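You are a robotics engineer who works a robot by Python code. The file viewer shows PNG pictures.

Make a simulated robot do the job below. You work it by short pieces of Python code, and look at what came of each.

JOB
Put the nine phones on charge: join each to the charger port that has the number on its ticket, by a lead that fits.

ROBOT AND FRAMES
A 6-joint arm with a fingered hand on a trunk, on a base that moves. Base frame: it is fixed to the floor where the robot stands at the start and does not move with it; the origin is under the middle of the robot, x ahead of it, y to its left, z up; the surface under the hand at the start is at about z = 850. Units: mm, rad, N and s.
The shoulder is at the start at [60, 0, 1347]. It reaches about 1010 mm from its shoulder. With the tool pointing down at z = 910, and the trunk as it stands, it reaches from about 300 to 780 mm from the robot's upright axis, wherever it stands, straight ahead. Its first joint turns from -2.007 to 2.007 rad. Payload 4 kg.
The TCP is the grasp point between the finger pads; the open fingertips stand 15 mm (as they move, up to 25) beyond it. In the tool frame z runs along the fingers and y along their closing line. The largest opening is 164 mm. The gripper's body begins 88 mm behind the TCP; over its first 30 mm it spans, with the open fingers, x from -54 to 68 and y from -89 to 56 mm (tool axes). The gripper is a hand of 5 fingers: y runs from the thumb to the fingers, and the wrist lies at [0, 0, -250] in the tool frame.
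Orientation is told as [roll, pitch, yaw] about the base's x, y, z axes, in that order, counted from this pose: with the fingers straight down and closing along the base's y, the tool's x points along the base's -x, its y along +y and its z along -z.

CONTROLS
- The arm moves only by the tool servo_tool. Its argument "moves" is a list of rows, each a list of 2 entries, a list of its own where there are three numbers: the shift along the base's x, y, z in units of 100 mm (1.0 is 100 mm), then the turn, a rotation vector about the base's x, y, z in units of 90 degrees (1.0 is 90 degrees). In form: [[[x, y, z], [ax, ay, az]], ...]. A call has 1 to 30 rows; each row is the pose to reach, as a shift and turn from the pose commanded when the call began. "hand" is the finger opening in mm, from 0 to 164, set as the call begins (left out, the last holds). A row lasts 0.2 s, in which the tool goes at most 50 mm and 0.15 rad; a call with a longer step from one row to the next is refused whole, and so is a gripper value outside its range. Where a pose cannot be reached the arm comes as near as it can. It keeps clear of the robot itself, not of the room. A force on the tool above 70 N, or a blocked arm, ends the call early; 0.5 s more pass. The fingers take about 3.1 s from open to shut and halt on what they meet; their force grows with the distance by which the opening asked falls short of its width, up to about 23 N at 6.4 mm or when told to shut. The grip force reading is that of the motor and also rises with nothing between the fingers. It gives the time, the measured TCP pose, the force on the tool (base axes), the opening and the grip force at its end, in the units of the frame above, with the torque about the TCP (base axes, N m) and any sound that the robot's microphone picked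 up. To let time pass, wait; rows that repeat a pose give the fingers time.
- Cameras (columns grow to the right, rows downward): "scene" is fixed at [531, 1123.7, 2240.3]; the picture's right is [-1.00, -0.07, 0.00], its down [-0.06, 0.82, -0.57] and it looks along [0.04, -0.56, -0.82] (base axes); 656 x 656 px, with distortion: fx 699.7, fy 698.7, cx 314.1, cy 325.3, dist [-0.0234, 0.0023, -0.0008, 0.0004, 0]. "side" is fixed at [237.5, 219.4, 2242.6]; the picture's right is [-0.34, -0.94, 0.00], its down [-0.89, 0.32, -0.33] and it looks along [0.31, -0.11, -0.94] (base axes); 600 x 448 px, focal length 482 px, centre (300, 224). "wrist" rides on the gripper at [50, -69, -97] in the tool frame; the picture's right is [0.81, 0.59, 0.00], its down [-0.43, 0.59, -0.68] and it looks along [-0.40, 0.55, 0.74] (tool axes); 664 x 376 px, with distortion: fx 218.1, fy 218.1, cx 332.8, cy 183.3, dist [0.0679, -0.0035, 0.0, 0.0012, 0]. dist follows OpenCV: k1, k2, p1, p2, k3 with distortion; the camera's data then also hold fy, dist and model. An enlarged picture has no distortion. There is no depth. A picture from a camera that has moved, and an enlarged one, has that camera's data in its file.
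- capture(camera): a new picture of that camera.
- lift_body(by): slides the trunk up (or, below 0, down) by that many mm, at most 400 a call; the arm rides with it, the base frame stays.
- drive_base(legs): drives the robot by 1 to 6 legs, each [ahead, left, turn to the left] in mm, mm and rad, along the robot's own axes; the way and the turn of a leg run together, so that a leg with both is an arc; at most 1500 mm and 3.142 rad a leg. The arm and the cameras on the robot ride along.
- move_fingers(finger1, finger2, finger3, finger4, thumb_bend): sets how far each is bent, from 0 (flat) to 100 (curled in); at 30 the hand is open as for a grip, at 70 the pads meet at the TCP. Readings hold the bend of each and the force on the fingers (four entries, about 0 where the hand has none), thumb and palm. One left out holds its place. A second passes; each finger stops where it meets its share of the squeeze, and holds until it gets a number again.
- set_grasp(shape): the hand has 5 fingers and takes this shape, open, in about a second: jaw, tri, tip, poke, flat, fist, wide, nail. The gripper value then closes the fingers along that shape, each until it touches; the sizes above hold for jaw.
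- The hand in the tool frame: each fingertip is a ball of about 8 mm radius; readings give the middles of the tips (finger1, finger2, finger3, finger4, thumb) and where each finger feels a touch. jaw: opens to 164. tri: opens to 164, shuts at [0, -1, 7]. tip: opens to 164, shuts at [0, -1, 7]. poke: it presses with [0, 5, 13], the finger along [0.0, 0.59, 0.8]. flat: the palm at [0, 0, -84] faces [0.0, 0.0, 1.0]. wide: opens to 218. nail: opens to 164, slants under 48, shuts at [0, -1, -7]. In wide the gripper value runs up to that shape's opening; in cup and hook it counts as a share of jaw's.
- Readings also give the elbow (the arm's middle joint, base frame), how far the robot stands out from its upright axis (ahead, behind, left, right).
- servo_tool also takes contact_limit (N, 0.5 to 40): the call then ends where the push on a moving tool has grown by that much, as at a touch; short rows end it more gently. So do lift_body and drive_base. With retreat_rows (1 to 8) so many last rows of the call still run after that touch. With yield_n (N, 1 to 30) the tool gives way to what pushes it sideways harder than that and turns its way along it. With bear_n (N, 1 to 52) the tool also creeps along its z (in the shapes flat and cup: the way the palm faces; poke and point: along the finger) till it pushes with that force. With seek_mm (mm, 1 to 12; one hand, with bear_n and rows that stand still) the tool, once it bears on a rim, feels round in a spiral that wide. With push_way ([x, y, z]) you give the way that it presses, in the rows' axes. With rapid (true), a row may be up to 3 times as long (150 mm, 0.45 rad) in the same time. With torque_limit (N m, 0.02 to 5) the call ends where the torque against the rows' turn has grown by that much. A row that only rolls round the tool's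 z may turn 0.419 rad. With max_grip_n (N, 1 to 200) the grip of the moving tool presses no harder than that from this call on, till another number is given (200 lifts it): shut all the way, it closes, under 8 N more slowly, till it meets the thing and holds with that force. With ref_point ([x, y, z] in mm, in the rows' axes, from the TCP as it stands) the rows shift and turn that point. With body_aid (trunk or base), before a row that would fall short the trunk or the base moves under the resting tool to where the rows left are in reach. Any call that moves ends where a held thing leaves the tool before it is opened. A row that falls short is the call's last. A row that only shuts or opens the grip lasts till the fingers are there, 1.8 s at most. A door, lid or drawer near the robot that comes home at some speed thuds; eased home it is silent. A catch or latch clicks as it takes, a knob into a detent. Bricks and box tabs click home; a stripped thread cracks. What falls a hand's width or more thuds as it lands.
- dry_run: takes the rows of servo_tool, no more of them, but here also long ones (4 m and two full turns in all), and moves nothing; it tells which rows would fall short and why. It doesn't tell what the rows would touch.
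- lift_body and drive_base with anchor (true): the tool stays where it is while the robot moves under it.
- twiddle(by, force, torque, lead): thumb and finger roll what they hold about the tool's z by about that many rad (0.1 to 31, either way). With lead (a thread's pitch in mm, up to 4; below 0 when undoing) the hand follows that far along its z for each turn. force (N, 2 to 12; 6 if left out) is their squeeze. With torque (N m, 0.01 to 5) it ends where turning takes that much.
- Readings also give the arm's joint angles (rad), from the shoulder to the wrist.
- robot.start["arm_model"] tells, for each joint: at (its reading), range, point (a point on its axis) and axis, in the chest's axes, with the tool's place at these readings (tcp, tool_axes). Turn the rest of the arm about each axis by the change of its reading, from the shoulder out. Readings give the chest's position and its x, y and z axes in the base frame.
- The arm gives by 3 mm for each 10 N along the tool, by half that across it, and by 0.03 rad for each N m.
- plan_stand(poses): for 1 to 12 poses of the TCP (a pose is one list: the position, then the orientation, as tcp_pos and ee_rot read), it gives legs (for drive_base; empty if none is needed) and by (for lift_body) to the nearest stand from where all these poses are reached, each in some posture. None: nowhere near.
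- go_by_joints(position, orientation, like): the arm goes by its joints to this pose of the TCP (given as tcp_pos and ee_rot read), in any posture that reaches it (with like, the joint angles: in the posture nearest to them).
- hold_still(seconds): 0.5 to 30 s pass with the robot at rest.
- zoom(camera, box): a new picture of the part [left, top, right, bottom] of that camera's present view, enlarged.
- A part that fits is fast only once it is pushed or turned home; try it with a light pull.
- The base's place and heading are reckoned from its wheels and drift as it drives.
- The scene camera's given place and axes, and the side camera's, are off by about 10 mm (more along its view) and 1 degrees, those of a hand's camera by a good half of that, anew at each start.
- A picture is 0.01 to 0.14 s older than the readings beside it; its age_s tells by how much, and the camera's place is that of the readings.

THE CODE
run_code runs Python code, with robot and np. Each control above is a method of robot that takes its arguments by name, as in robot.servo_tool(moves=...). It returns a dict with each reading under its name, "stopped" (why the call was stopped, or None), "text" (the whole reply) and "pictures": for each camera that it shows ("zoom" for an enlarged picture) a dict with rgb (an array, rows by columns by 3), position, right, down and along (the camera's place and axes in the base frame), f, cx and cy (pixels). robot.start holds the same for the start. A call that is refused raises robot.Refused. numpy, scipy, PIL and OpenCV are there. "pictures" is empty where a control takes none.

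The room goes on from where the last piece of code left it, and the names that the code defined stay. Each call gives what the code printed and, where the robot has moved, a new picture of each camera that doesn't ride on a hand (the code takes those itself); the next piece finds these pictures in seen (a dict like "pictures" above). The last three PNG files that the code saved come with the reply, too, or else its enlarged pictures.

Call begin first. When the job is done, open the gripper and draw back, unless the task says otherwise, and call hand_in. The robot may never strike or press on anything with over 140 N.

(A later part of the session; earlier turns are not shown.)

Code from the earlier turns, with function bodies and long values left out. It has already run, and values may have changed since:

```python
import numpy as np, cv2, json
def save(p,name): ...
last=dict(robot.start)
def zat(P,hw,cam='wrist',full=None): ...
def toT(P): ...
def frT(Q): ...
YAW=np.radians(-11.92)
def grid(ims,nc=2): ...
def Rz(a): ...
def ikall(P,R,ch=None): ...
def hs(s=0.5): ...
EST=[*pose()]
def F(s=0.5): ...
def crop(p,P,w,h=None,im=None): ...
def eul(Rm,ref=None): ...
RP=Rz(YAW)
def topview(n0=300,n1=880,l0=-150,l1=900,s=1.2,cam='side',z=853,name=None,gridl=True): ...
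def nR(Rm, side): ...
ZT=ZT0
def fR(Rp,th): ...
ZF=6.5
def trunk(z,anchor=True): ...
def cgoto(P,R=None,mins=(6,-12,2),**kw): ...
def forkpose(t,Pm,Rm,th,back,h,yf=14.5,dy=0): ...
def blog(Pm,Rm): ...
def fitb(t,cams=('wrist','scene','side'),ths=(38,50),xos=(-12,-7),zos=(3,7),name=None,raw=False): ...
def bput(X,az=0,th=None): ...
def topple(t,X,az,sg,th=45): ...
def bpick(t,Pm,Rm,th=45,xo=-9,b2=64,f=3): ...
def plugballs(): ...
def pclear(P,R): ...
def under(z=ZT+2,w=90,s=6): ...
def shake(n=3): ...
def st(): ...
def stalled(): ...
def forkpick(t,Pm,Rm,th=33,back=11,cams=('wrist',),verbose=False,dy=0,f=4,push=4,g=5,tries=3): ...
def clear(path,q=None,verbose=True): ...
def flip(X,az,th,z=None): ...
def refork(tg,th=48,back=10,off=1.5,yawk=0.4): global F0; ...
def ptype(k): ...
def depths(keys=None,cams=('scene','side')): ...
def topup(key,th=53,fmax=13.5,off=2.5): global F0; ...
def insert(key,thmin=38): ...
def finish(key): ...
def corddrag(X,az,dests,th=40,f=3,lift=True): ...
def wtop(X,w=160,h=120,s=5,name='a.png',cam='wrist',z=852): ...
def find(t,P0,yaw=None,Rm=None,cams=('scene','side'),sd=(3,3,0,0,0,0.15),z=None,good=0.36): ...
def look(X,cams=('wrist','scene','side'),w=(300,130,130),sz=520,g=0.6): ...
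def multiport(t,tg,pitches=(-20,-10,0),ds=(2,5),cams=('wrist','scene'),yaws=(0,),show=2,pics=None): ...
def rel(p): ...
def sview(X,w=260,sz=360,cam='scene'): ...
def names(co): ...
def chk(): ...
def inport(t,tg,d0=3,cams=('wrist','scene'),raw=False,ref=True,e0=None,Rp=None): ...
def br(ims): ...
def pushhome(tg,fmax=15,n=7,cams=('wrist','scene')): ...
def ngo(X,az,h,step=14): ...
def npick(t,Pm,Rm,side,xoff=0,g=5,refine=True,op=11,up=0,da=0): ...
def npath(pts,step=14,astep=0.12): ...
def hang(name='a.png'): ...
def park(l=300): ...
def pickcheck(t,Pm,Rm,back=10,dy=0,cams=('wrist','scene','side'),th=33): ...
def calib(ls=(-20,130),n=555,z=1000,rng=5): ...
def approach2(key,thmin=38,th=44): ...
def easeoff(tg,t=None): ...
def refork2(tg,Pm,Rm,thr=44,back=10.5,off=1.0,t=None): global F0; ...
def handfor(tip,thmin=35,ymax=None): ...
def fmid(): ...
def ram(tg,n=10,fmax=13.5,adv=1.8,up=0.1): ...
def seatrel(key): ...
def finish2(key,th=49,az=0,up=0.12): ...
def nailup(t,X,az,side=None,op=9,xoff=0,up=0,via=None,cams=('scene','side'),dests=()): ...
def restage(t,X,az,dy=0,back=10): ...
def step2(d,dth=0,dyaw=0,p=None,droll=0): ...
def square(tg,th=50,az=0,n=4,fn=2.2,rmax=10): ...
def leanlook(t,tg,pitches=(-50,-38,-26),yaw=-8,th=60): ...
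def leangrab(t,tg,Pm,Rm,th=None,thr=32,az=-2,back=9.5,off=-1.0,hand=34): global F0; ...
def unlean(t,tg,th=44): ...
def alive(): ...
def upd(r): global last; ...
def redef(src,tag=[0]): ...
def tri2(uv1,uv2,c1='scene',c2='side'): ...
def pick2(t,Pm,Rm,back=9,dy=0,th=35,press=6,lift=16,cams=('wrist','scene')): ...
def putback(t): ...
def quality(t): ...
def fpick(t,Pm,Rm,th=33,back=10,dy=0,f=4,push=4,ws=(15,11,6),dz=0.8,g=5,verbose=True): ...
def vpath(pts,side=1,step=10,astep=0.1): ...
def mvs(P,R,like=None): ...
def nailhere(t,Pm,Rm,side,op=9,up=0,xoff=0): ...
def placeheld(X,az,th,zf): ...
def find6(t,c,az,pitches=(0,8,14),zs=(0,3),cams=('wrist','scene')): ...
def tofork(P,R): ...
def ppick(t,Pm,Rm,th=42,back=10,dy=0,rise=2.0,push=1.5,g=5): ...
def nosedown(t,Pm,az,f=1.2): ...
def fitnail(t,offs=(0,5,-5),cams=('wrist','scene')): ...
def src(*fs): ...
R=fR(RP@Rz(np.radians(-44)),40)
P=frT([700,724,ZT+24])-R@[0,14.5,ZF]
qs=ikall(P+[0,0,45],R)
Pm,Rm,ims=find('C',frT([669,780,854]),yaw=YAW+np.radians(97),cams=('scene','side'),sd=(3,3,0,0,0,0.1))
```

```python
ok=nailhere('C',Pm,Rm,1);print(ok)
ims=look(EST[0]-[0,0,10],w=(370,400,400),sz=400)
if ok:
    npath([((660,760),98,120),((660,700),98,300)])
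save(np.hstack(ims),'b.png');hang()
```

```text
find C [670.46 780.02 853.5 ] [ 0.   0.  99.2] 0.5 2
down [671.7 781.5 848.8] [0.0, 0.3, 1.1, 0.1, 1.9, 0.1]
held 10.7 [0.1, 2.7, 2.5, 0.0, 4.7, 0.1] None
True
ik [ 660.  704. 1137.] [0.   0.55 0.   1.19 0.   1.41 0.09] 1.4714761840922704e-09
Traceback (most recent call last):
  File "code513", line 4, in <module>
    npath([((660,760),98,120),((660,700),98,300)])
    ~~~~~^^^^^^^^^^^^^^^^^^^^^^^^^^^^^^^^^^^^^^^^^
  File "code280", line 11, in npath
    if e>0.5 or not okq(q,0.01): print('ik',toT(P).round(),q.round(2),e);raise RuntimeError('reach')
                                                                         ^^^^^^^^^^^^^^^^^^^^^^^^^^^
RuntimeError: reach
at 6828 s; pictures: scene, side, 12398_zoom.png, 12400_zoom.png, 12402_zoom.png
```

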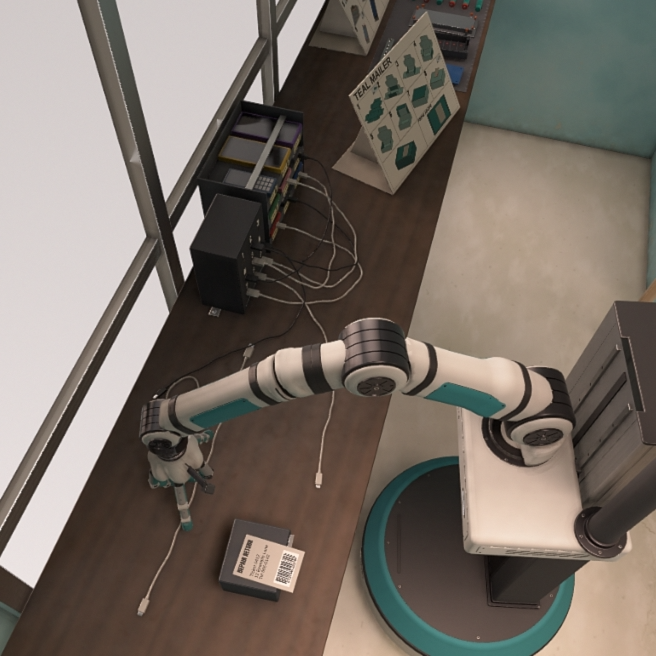

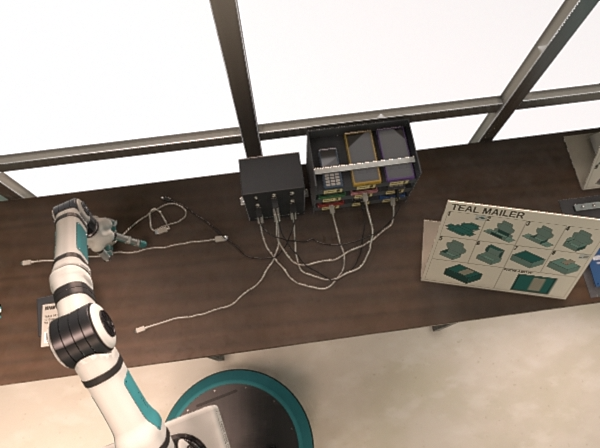

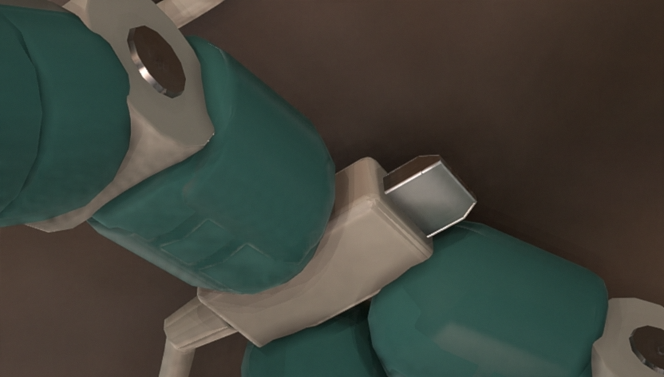

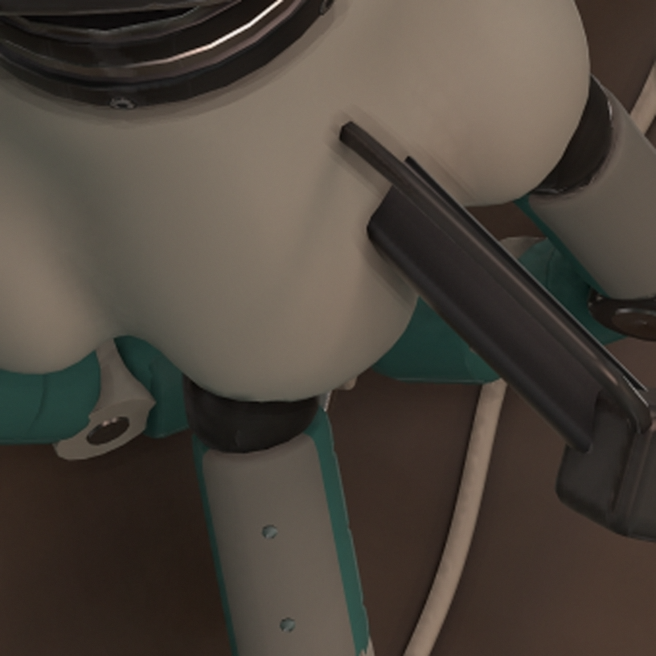

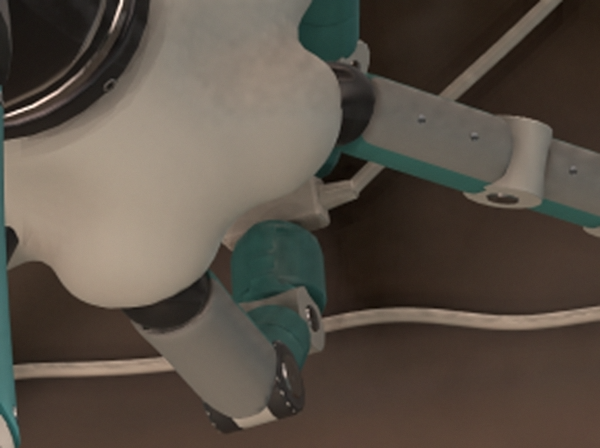

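```python
npath([((665,760),98,120),((665,700),98,262)])
Fa=F();trunk(1300,anchor=False);hs();print(toT(F()-Fa));hang('b.png')
trunk(1480,anchor=False);hs();print(toT(EST[0]),toT(F()-Fa),last['chest position']);hang()
```

```text
npath [ 666.  699. 1112.] [0.01 0.57 0.   1.22 0.   1.35 0.08] 10.7 [0.0, 2.6, 2.5, 0.0, 4.6] None
[ 0.01  0.05 -0.55]
trunk None [108.6, 543.9, 1460.3] time: 6840.2
tcp_pos: [794.0, 561.2, 1436.7]
ee_rot: [0.001, 0.002, -1.625]
wrist_force: [-0.4, -0.4, 0.5]
ft_torque: [-0.01, -0.01, -0.01]
grip_width: 10.7
fin
trunk None [108.5, 543.9, 1460.4] time: 6840.9
tcp_pos: [793.4, 561.5, 1438.5]
ee_rot: [0.001, 0.002, -1.625]
wrist_force: [-0.2, -0.1, -1.1]
ft_torque: [0.0, -0.03, -0.03]
grip_width: 10.7
fing
trunk None [108.4, 543.9, 1460.4] time: 6841.5
tcp_pos: [793.4, 561.5, 1438.6]
ee_rot: [0.001, 0.002, -1.625]
wrist_force: [0.1, 0.2, -0.7]
ft_torque: [0.0, -0.01, 0.0]
grip_width: 10.7
finger_f
[ 666.74  700.24 1439.08] [ 0.18  0.23 -0.47] [108.4, 543.9, 1460.4]
at 6843 s; pictures: scene, side, b.png, a.png
```

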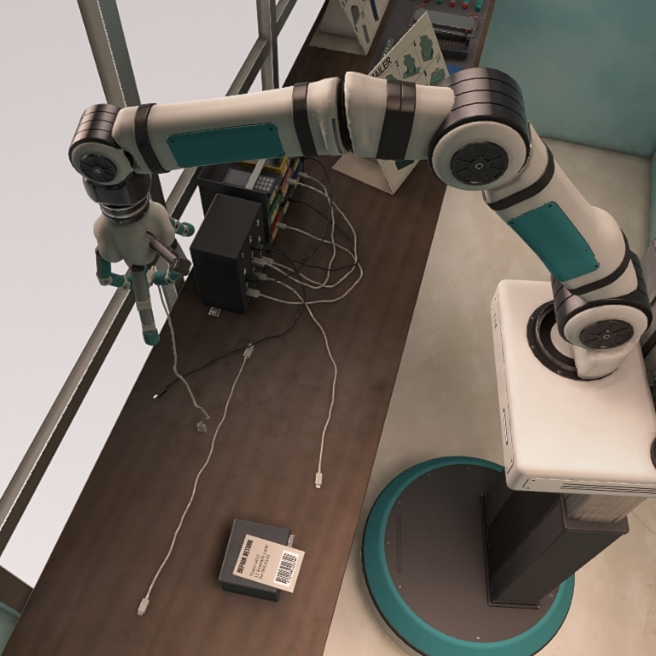

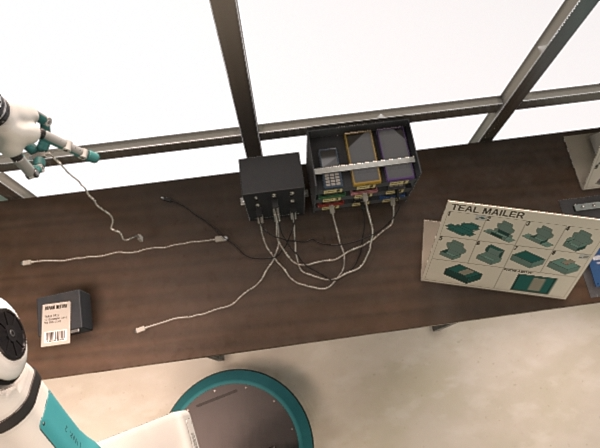

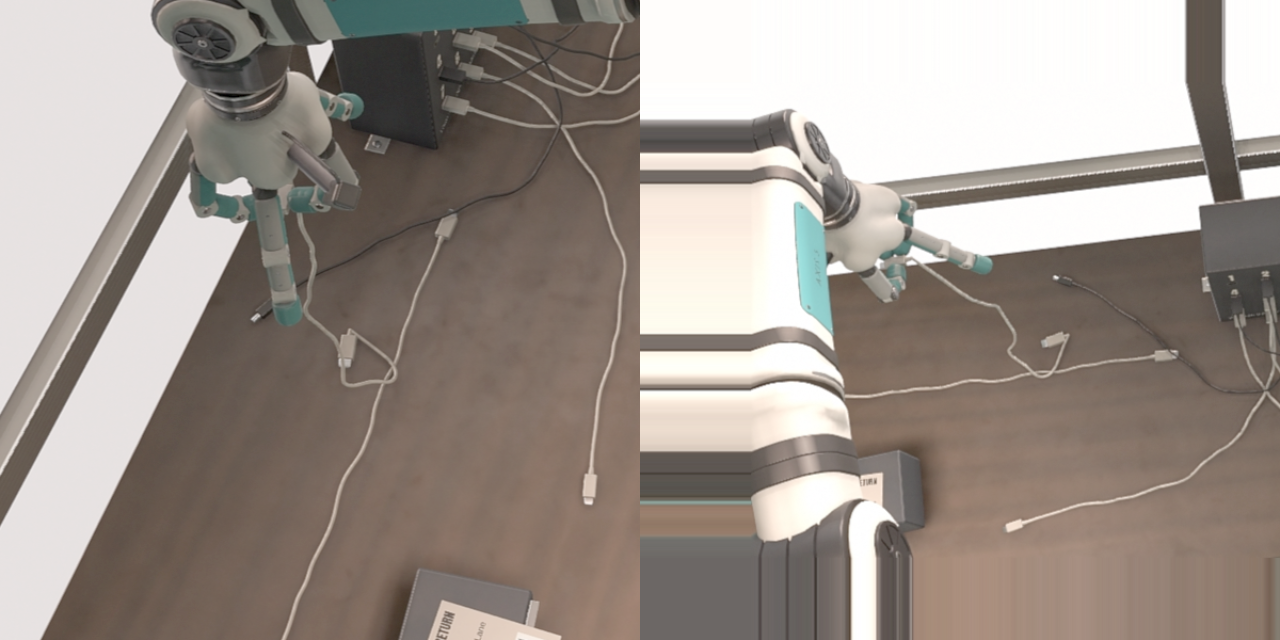

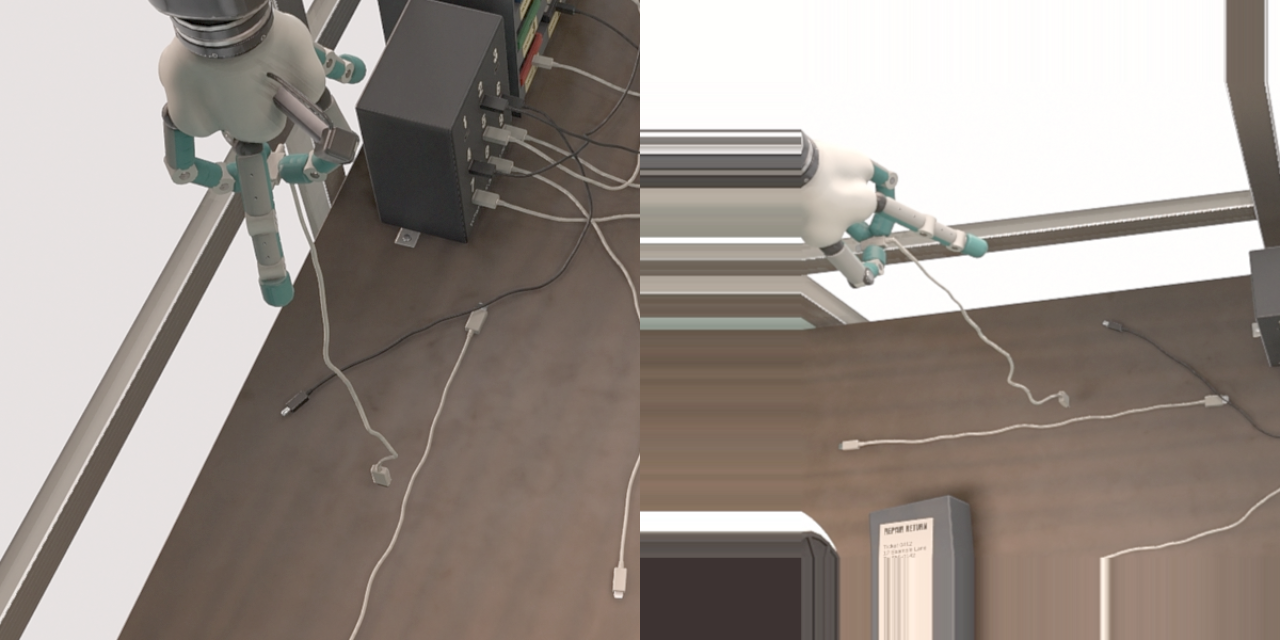

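```python
c=EST[0]+frT([0,-20,-15])
ims=[cv2.resize(crop(zat(c,90,'wrist'),c,370),(500,500))]+[cv2.resize(crop(zat(c,40,k),c,440),(500,500)) for k in('scene','side')]
c=frT([680,680,905]);ims+=[cv2.resize(crop(zat(c,40,k),c,440),(500,500)) for k in('scene','side')]
save(grid(br(ims),3),'a.png')
```

```text
at 6843 s; pictures: a.png
```

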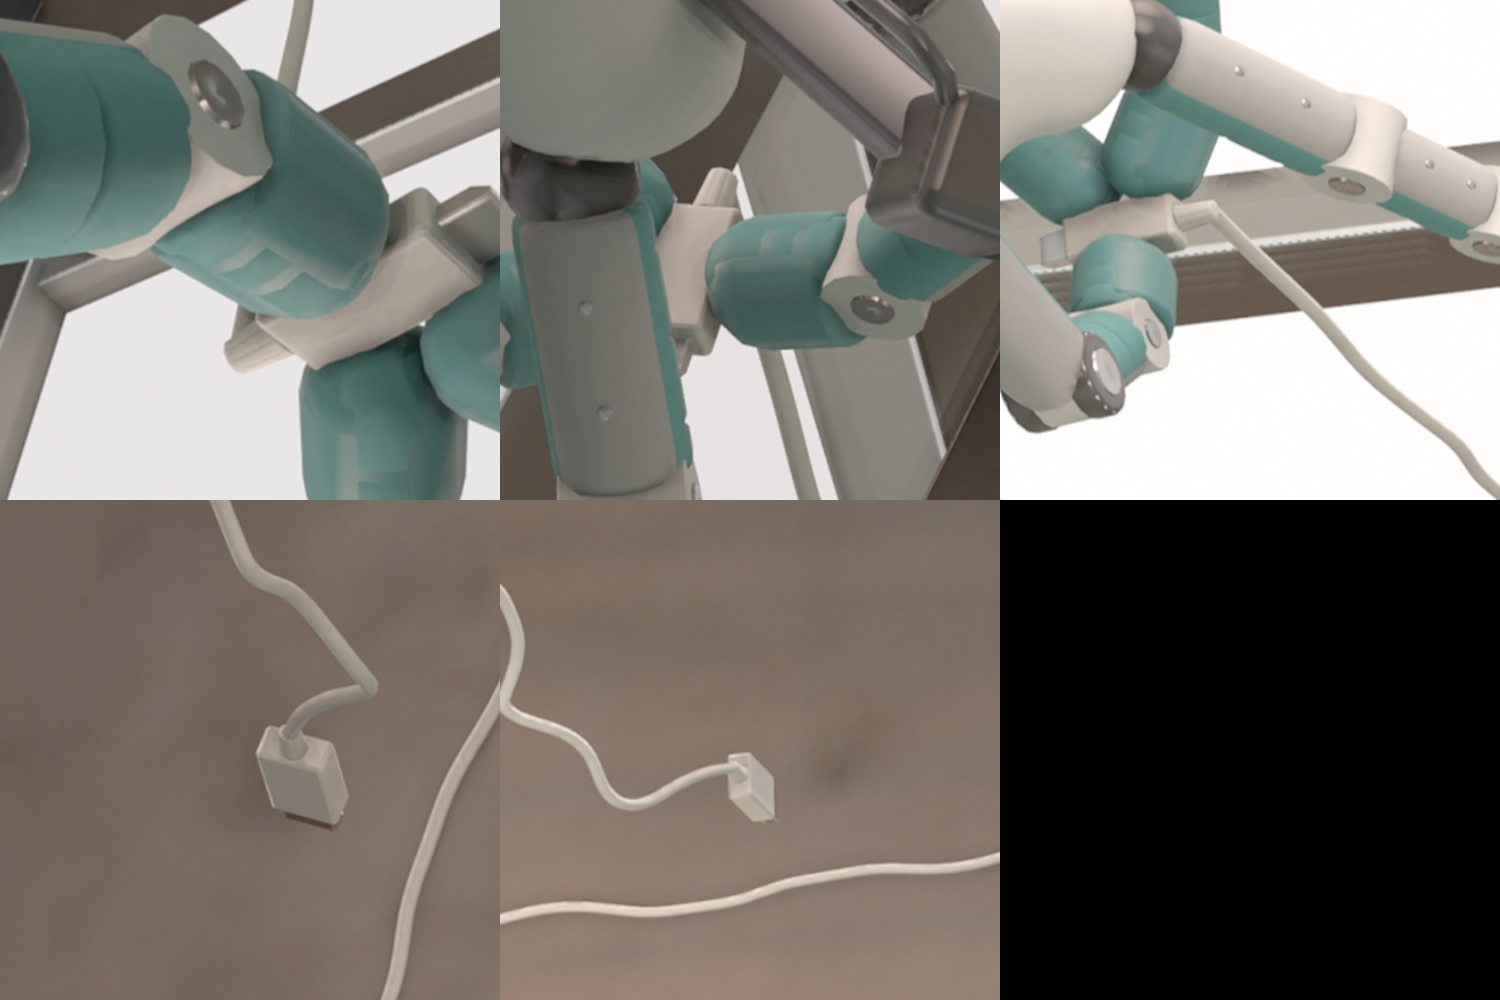

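```python
npath([((520,640),98,589),((385,530),98,585)],step=8);hs(2.0)
c=frT([390,510,880]);ims=[cv2.resize(crop(zat(c,90,k),c,440),(500,500)) for k in('scene','side')];save(grid(br(ims),2),'a.png');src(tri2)
```

```text
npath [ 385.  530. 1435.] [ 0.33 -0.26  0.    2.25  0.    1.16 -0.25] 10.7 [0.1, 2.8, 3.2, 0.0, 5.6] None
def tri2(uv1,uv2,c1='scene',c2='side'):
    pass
at 6858 s; pictures: scene, side, a.png
```

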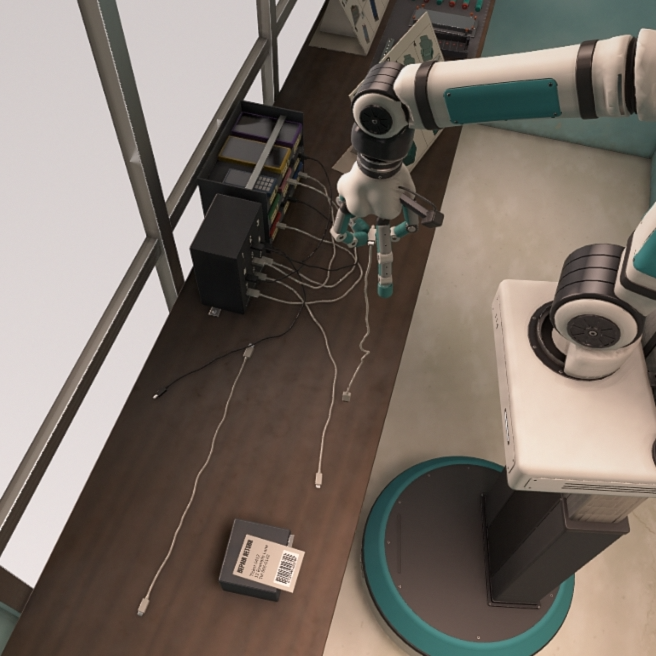

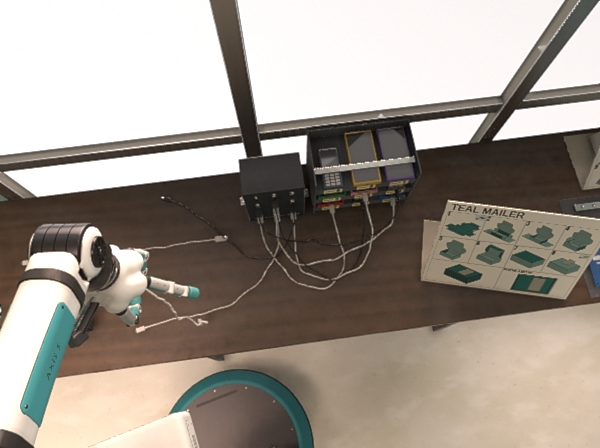

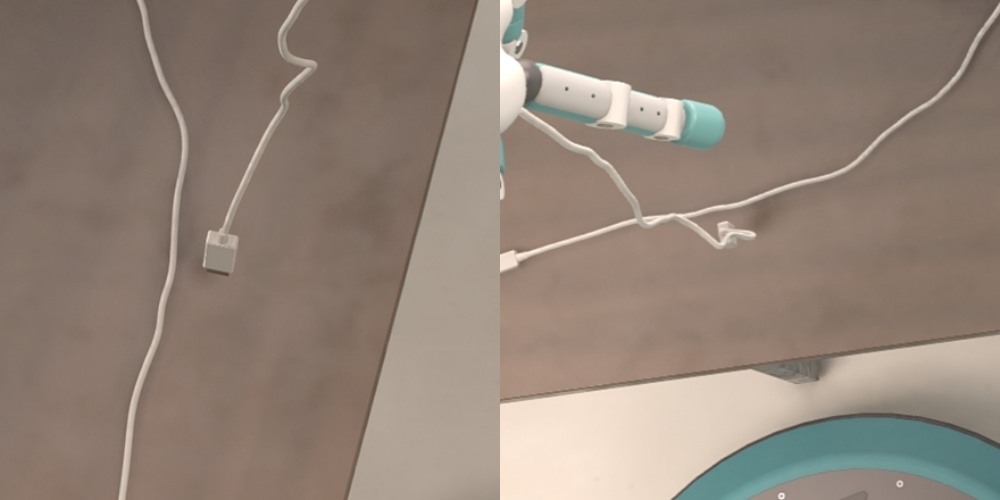

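```python
npath([((370,520),98,560),((368,480),98,515),((368,420),95,460),((370,340),85,385)],step=8);hs(1.0)
topview(300,560,150,650,s=2.0,cam='scene',name='a.png')
```

```text
npath [ 370.  340. 1236.] [ 0.84  0.24  0.    2.28  0.    0.61 -0.53] 10.9 [0.0, 2.4, 3.4, 0.0, 5.3] None
at 6869 s; pictures: scene, side, a.png
```

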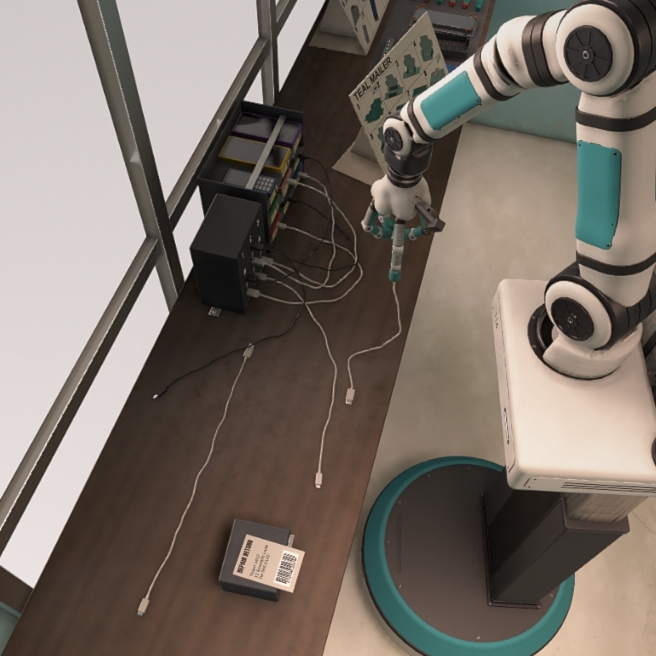

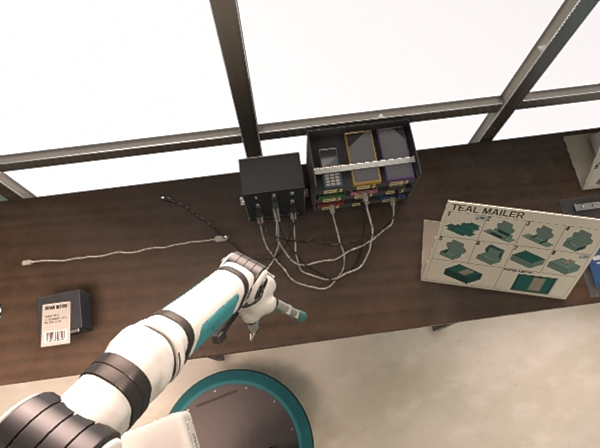

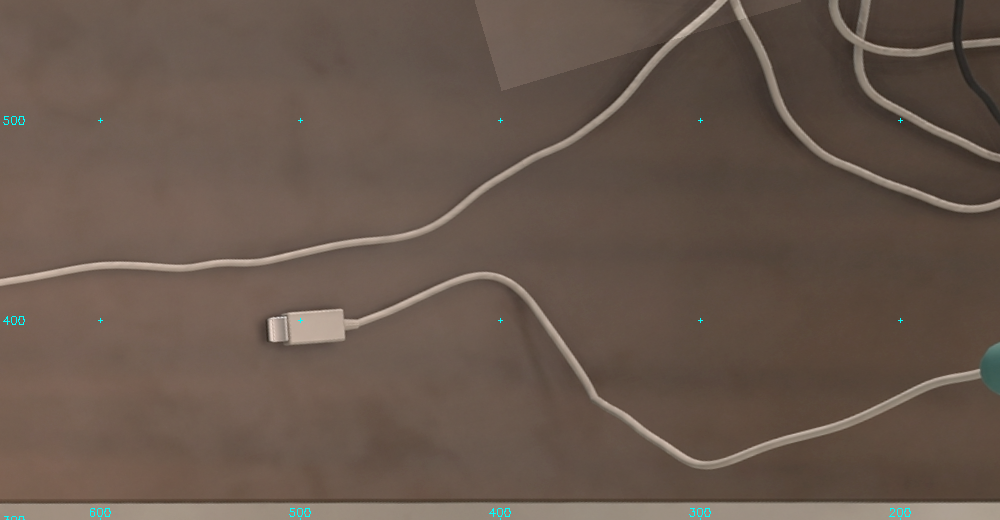

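```python
npath([((392,250),65,290)],step=10)
trunk(1250,anchor=True);hs()
npath([((392,150),40,190),((385,80),15,110),((385,45),5,60),((420,45),0,28)],step=9)
trunk(1130,anchor=True);hs()
topview(300,560,-50,550,s=2.0,cam='scene',name='a.png')
```

```text
npath [ 392.  250. 1140.] [ 0.98  0.61  0.    2.04  0.01  0.49 -0.32] 10.8 [0.1, 2.8, 2.6, 0.0, 5.3] None
npath [420.  45. 878.] [1.18 1.05 0.   1.32 0.01 0.76 0.61] 11.5 [0.0, 2.7, 2.7, 0.0, 5.1] None
at 6890 s; pictures: scene, side, a.png
```

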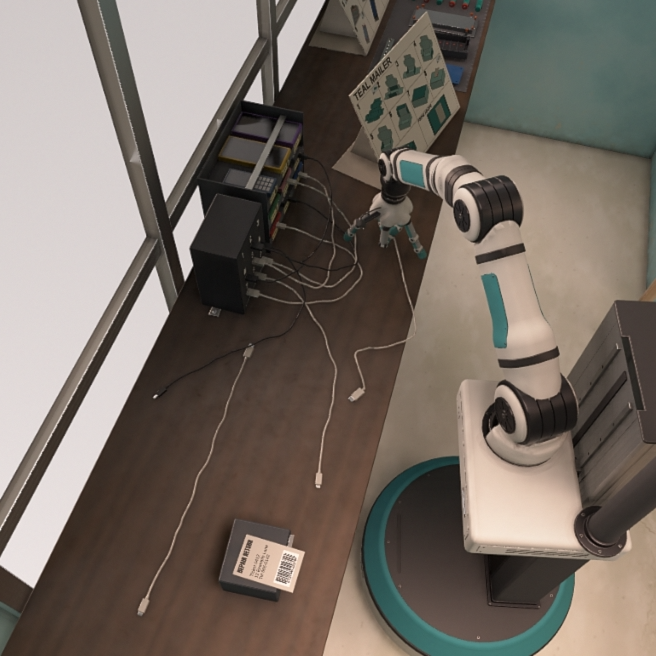

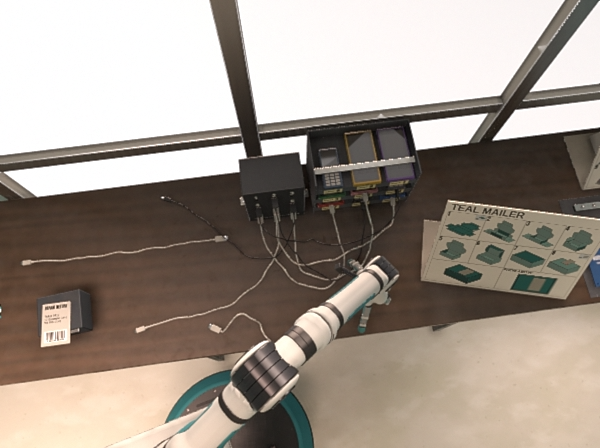

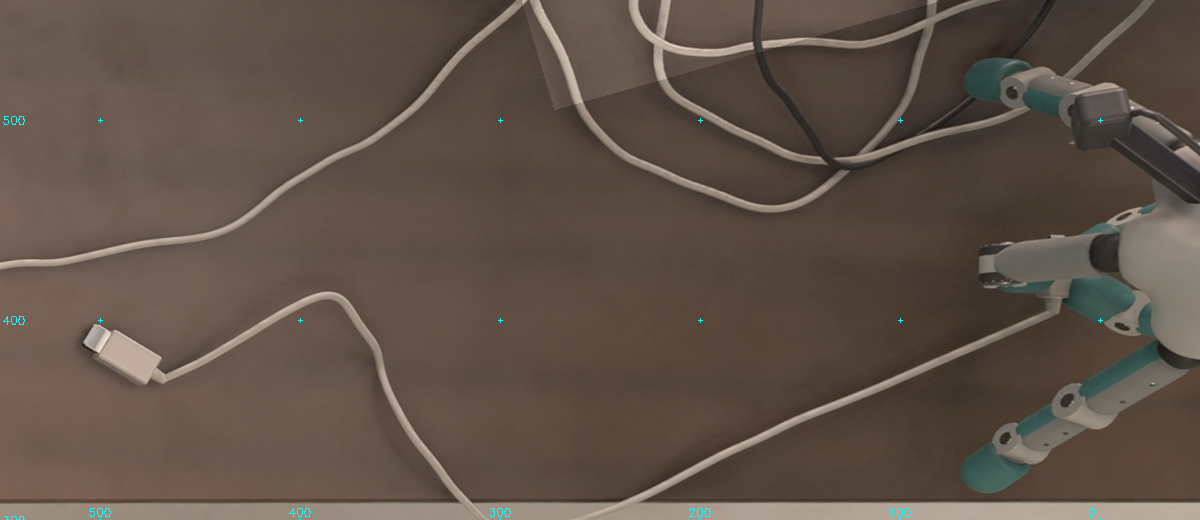

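```python
npath([((455,90),-20,110),((480,150),-15,185),((500,260),0,235),((530,390),20,200),((555,465),33,100),((570,490),35,40)],step=11)
topview(300,700,150,650,s=2.0,cam='scene',name='a.png');wtop((550,480),name='b.png',w=200,h=150,s=4)
```

```text
npath [570. 490. 890.] [0.37 0.55 0.   1.85 0.   0.74 0.82] 11.5 [0.1, 2.6, 2.7, 0.0, 4.9] None
at 6906 s; pictures: scene, side, a.png, b.png
```

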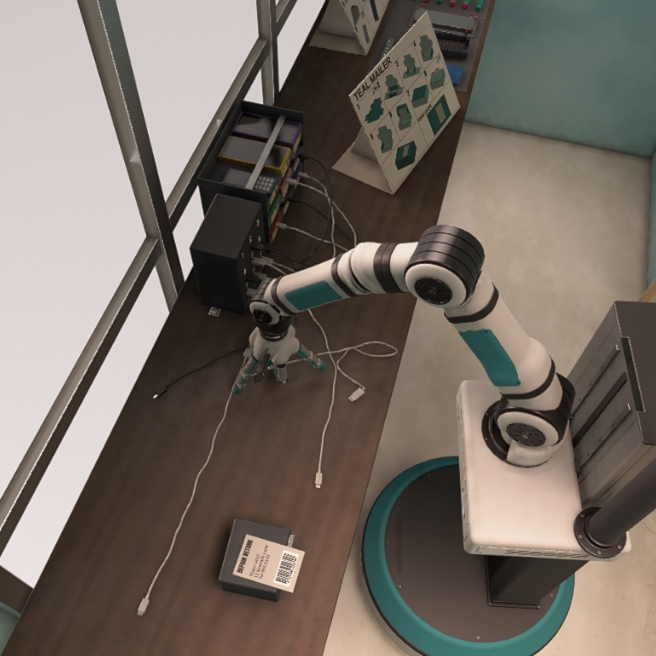

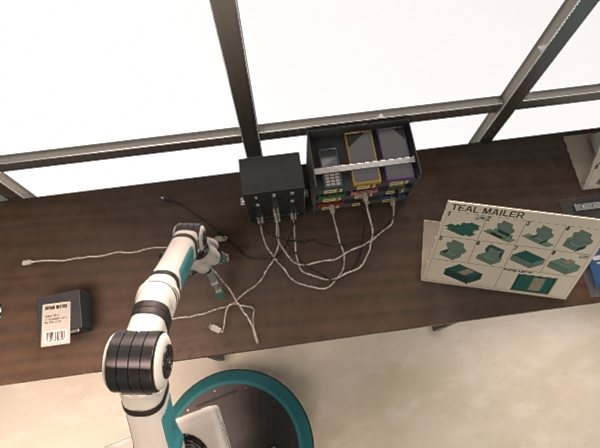

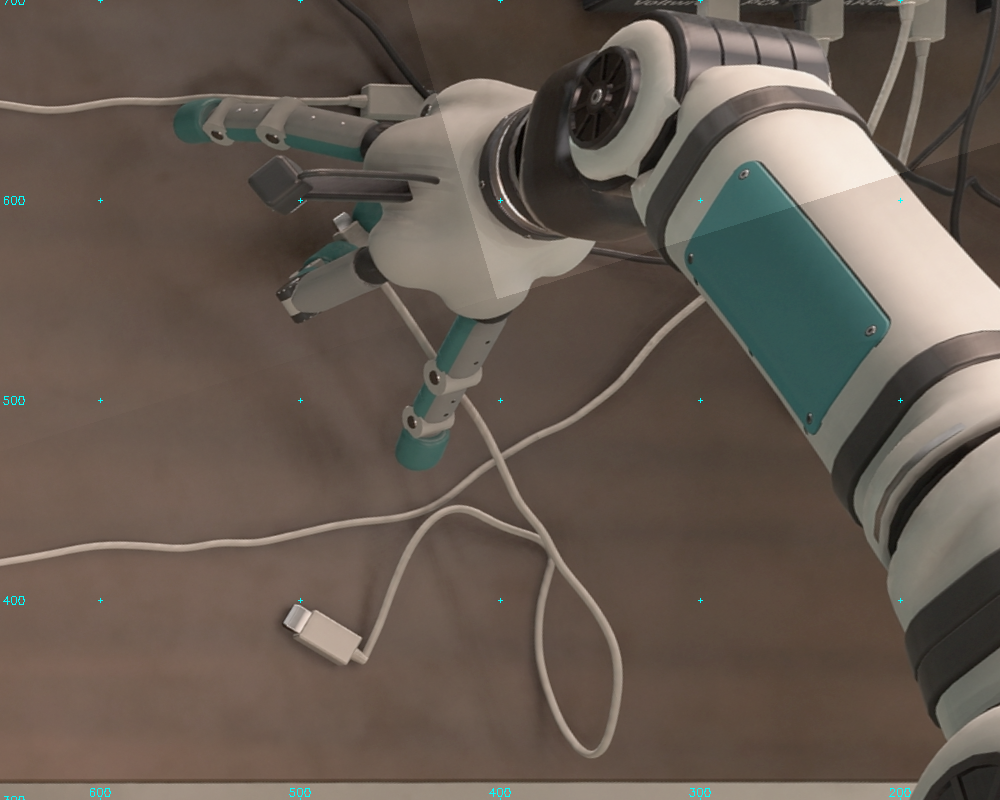

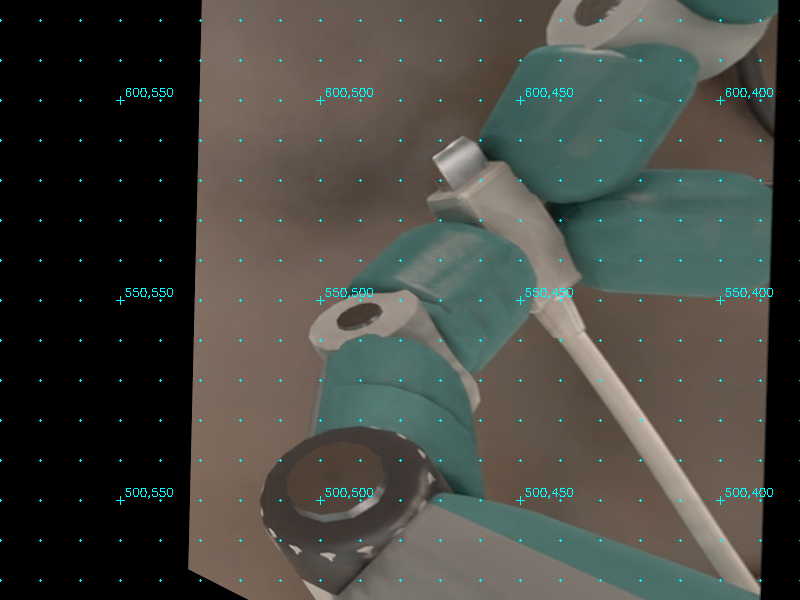

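```python
npath([((576,494),33,16)],step=6)
Pm,Rm=restage('C',(580,497),33)
print(toT(Pm),eul(Rm))
```

```text
npath [576. 494. 866.] [0.36 0.6  0.   1.83 0.   0.7  0.86] 11.4 [0.1, 3.3, 2.2, 0.0, 5.1] None
[ 0.58  0.32  0.    2.16 -2.11 -0.53 -1.81]
clear [245.  73.  -0.] [ 0.58  0.32  0.    2.16 -2.11 -0.53 -1.81]
Traceback (most recent call last):
  File "code520", line 2, in <module>
    Pm,Rm=restage('C',(580,497),33)
          ~~~~~~~^^^^^^^^^^^^^^^^^^
  File "code329", line 5, in restage
    mv(P+[0,0,30],R,like=q);cgoto(P-[0,0,40],R,step=15);hs()
    ~~^^^^^^^^^^^^^^^^^^^^^
  File "code180", line 4, in mv
    r=move(P,R,like=q,**kw)
  File "code120", line 10, in move
    if any(a<b for a,b in zip(m,mins)): print('clear',np.round(m),np.round(q,2));raise RuntimeError('too close')
                                                                                 ^^^^^^^^^^^^^^^^^^^^^^^^^^^^^^^
RuntimeError: too close
at 6918 s; pictures: scene, side
```

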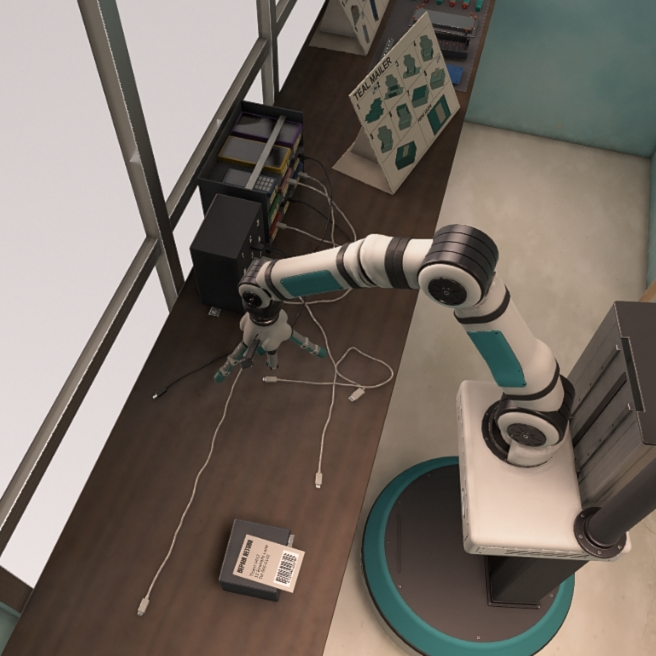

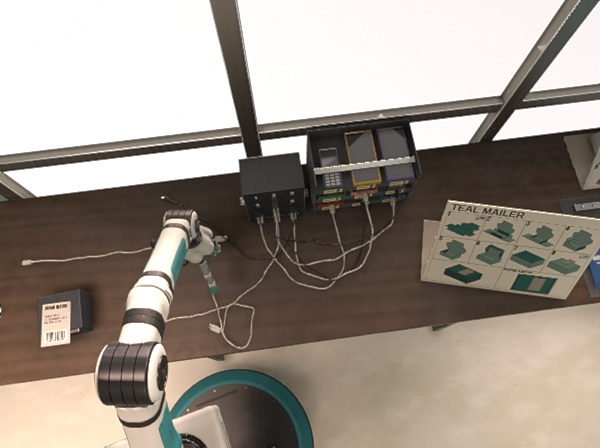

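```python
cgoto(frT([510,560,1000]),step=20)
Pm,Rm,ims=find('C',frT([580,497,854]),yaw=YAW+np.radians(33),cams=('scene',),sd=(3,3,0,0,0,0.1))
P,R=forkpose('C',Pm,Rm,35,9,85);tofork(frT([510,530,1000]),R)
cgoto(P,R,step=20);cgoto(P-[0,0,40],R,step=15);hs()
Pm,Rm,ims=find('C',Pm,Rm=Rm,cams=('wrist',),sd=(3,3,0,0,0,0.1));wtop(toT(Pm)[:2]-[10,0],name='b.png')
```

```text
find C [588.54 509.63 853.5 ] [ 0.   0.  12.1] 0.35 9
[ 0.43 -0.03  0.    2.46 -2.13 -0.27 -1.34]
find C [577.  506.3 853.5] [ 0.  0. 14.] 0.54 3
at 6932 s; pictures: scene, side, b.png
```

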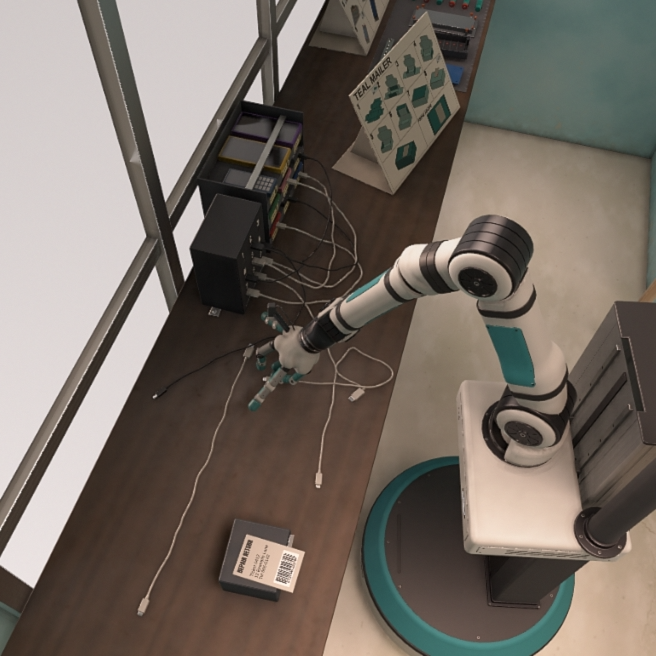

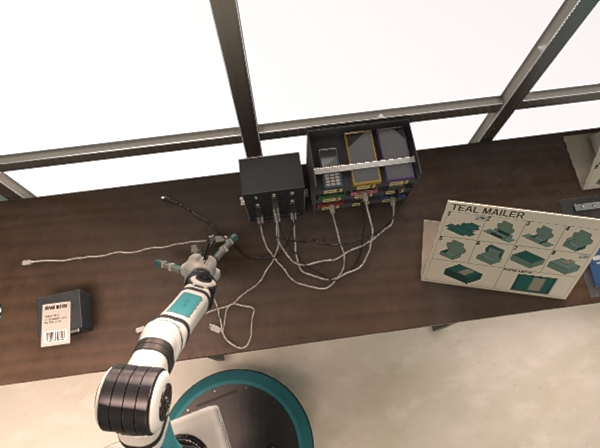

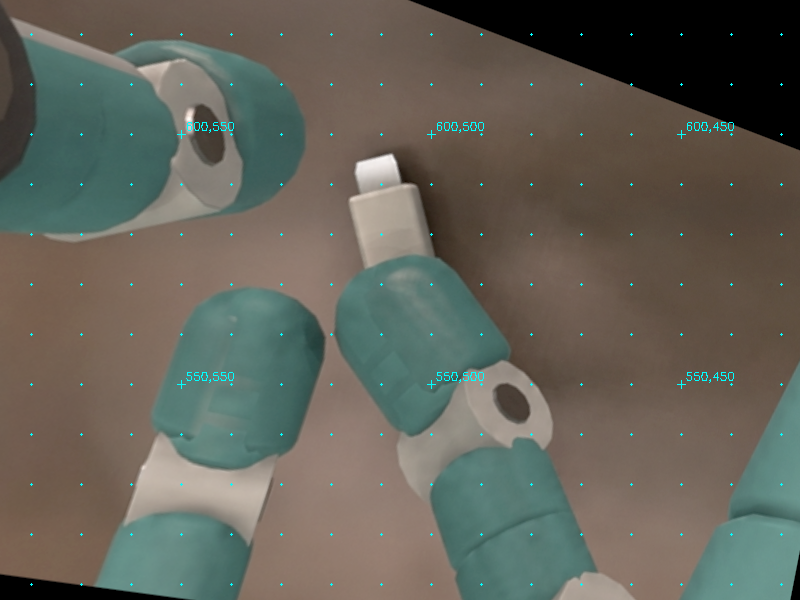

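```python
P,R=forkpose('C',Pm,Rm,35,9,85);cgoto(P-[0,0,35]-Rm[:,0]*35,R,step=15);hs()
a=wtop(toT(Pm)[:2]-[25,0],w=120,h=120,name=None);b=wtop(toT(Pm)[:2]-[25,0],w=120,h=120,name=None,cam='scene');save(np.hstack([a,b]),'a.png');print(np.round(last['joint angles'],2))
```

```text
[ 0.53  0.27  0.    2.39 -1.37 -0.31 -2.24]
at 6934 s; pictures: scene, side, a.png
```

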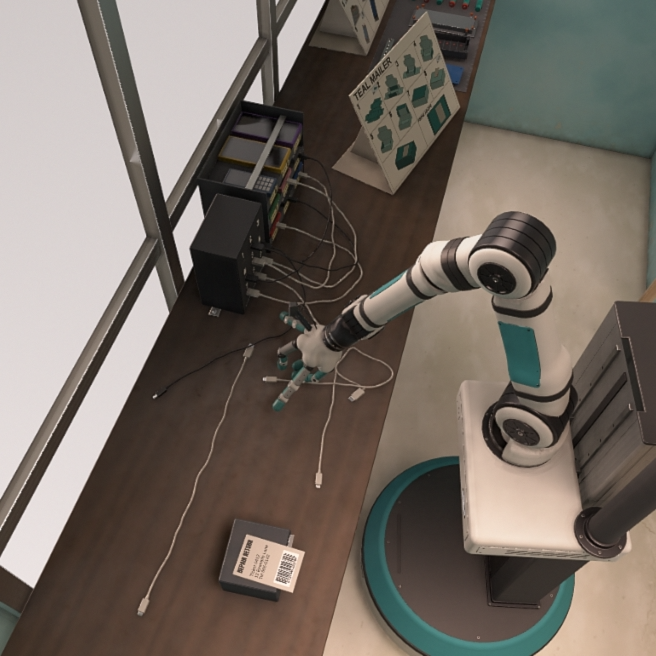

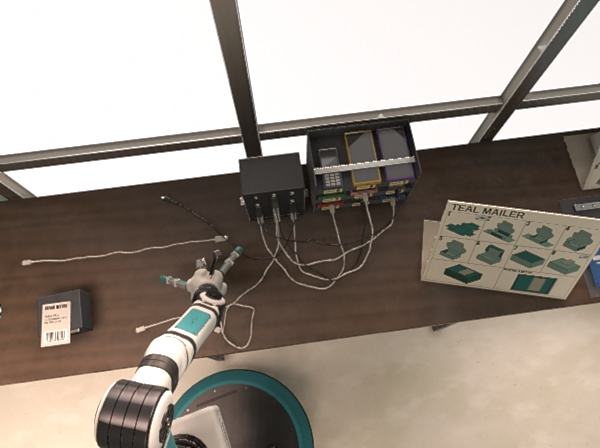

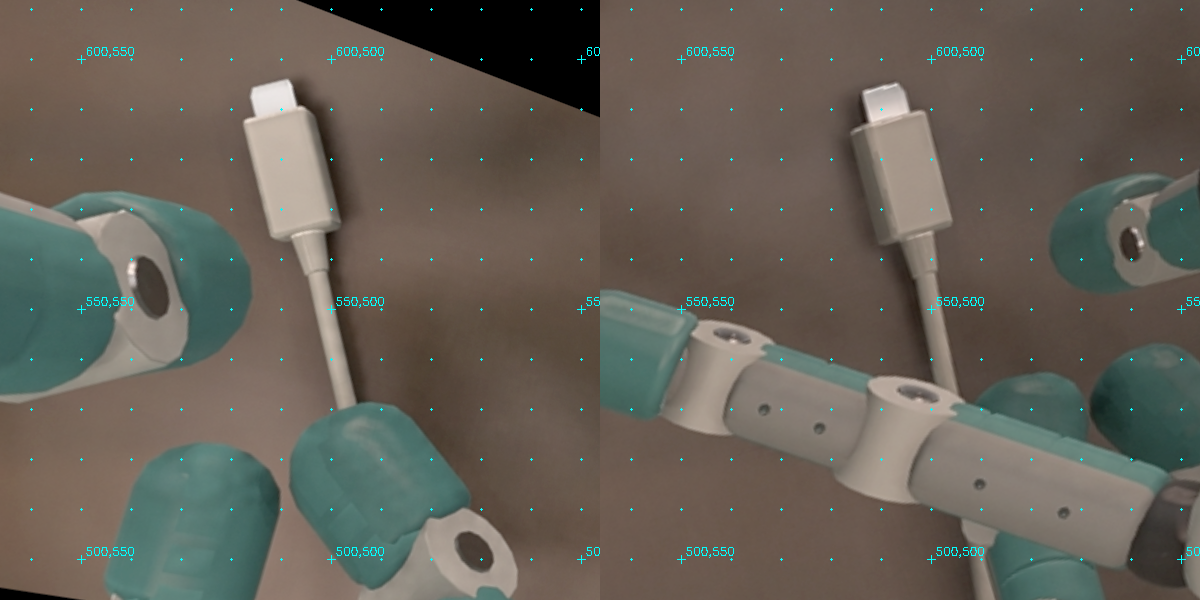

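```python
ok,ims=fpick('C',Pm,Rm,th=35,back=9,f=5,push=4);print(ok)
save(grid(br(ims)),'a.png')
```

```text
find C [577.01 507.69 853.5 ] [ 0.  0. 14.] 0.6 2
b [67.0, 67.0, 66.0] f [2.2, 4.6, 0.1] tips [[-16.3, -8.3, 3.9], [-15.4, 9.3, 4.5], [6.4, 0.0, 18.0]] touch [[-19.2, -7.7, -4.6], [-18.3, 8.9, -4.4], None] F [-1.9  0.9  6.7]
      w 15.0 0.0
b [70.0, 70.0, 67.0] f [1.9, 1.3, 0.0] tips [[-13.7, -7.9, 6.6], [-13.4, 8.2, 6.2], [-0.6, 0.4, 17.7]] touch [[-14.6, -3.8, 0.7], [-14.0, 3.5, 2.0], None] F [-0.6  0.   1.5]
      w 13.1 5.1
b [70.0, 70.0, 68.0] f [2.1, 1.5, 0.0] tips [[-12.1, -6.5, 6.1], [-11.3, 7.2, 7.8], [-1.0, -0.5, 15.8]] touch [[-12.4, -4.1, 2.1], [-10.6, 1.3, 4.5], None] F [-0.8 -0.5  1. ]
      w 10.0 5.0
    [23.0, 70.0, 70.0, 23.0, 68.0] [[6.8, 6.9, 5.5], [-6.8, 6.9, 4.9]] [0.5, -6.9, 3.0] [1.8, 1.9] 5.3 10.1
[0.53, 0.53]
held [ 0.2 -7.4 22. ] rear [-0.5  2.8 15.8] theta 31.4 rel rpy [-0.9  0.  -3.4] world [-0.6 -3.6 10.4] 0.51
   fingers behind face 9.0, above axis 6.9, side 1.2 [1.8, 1.9]
False
at 6956 s; pictures: scene, side, a.png
```

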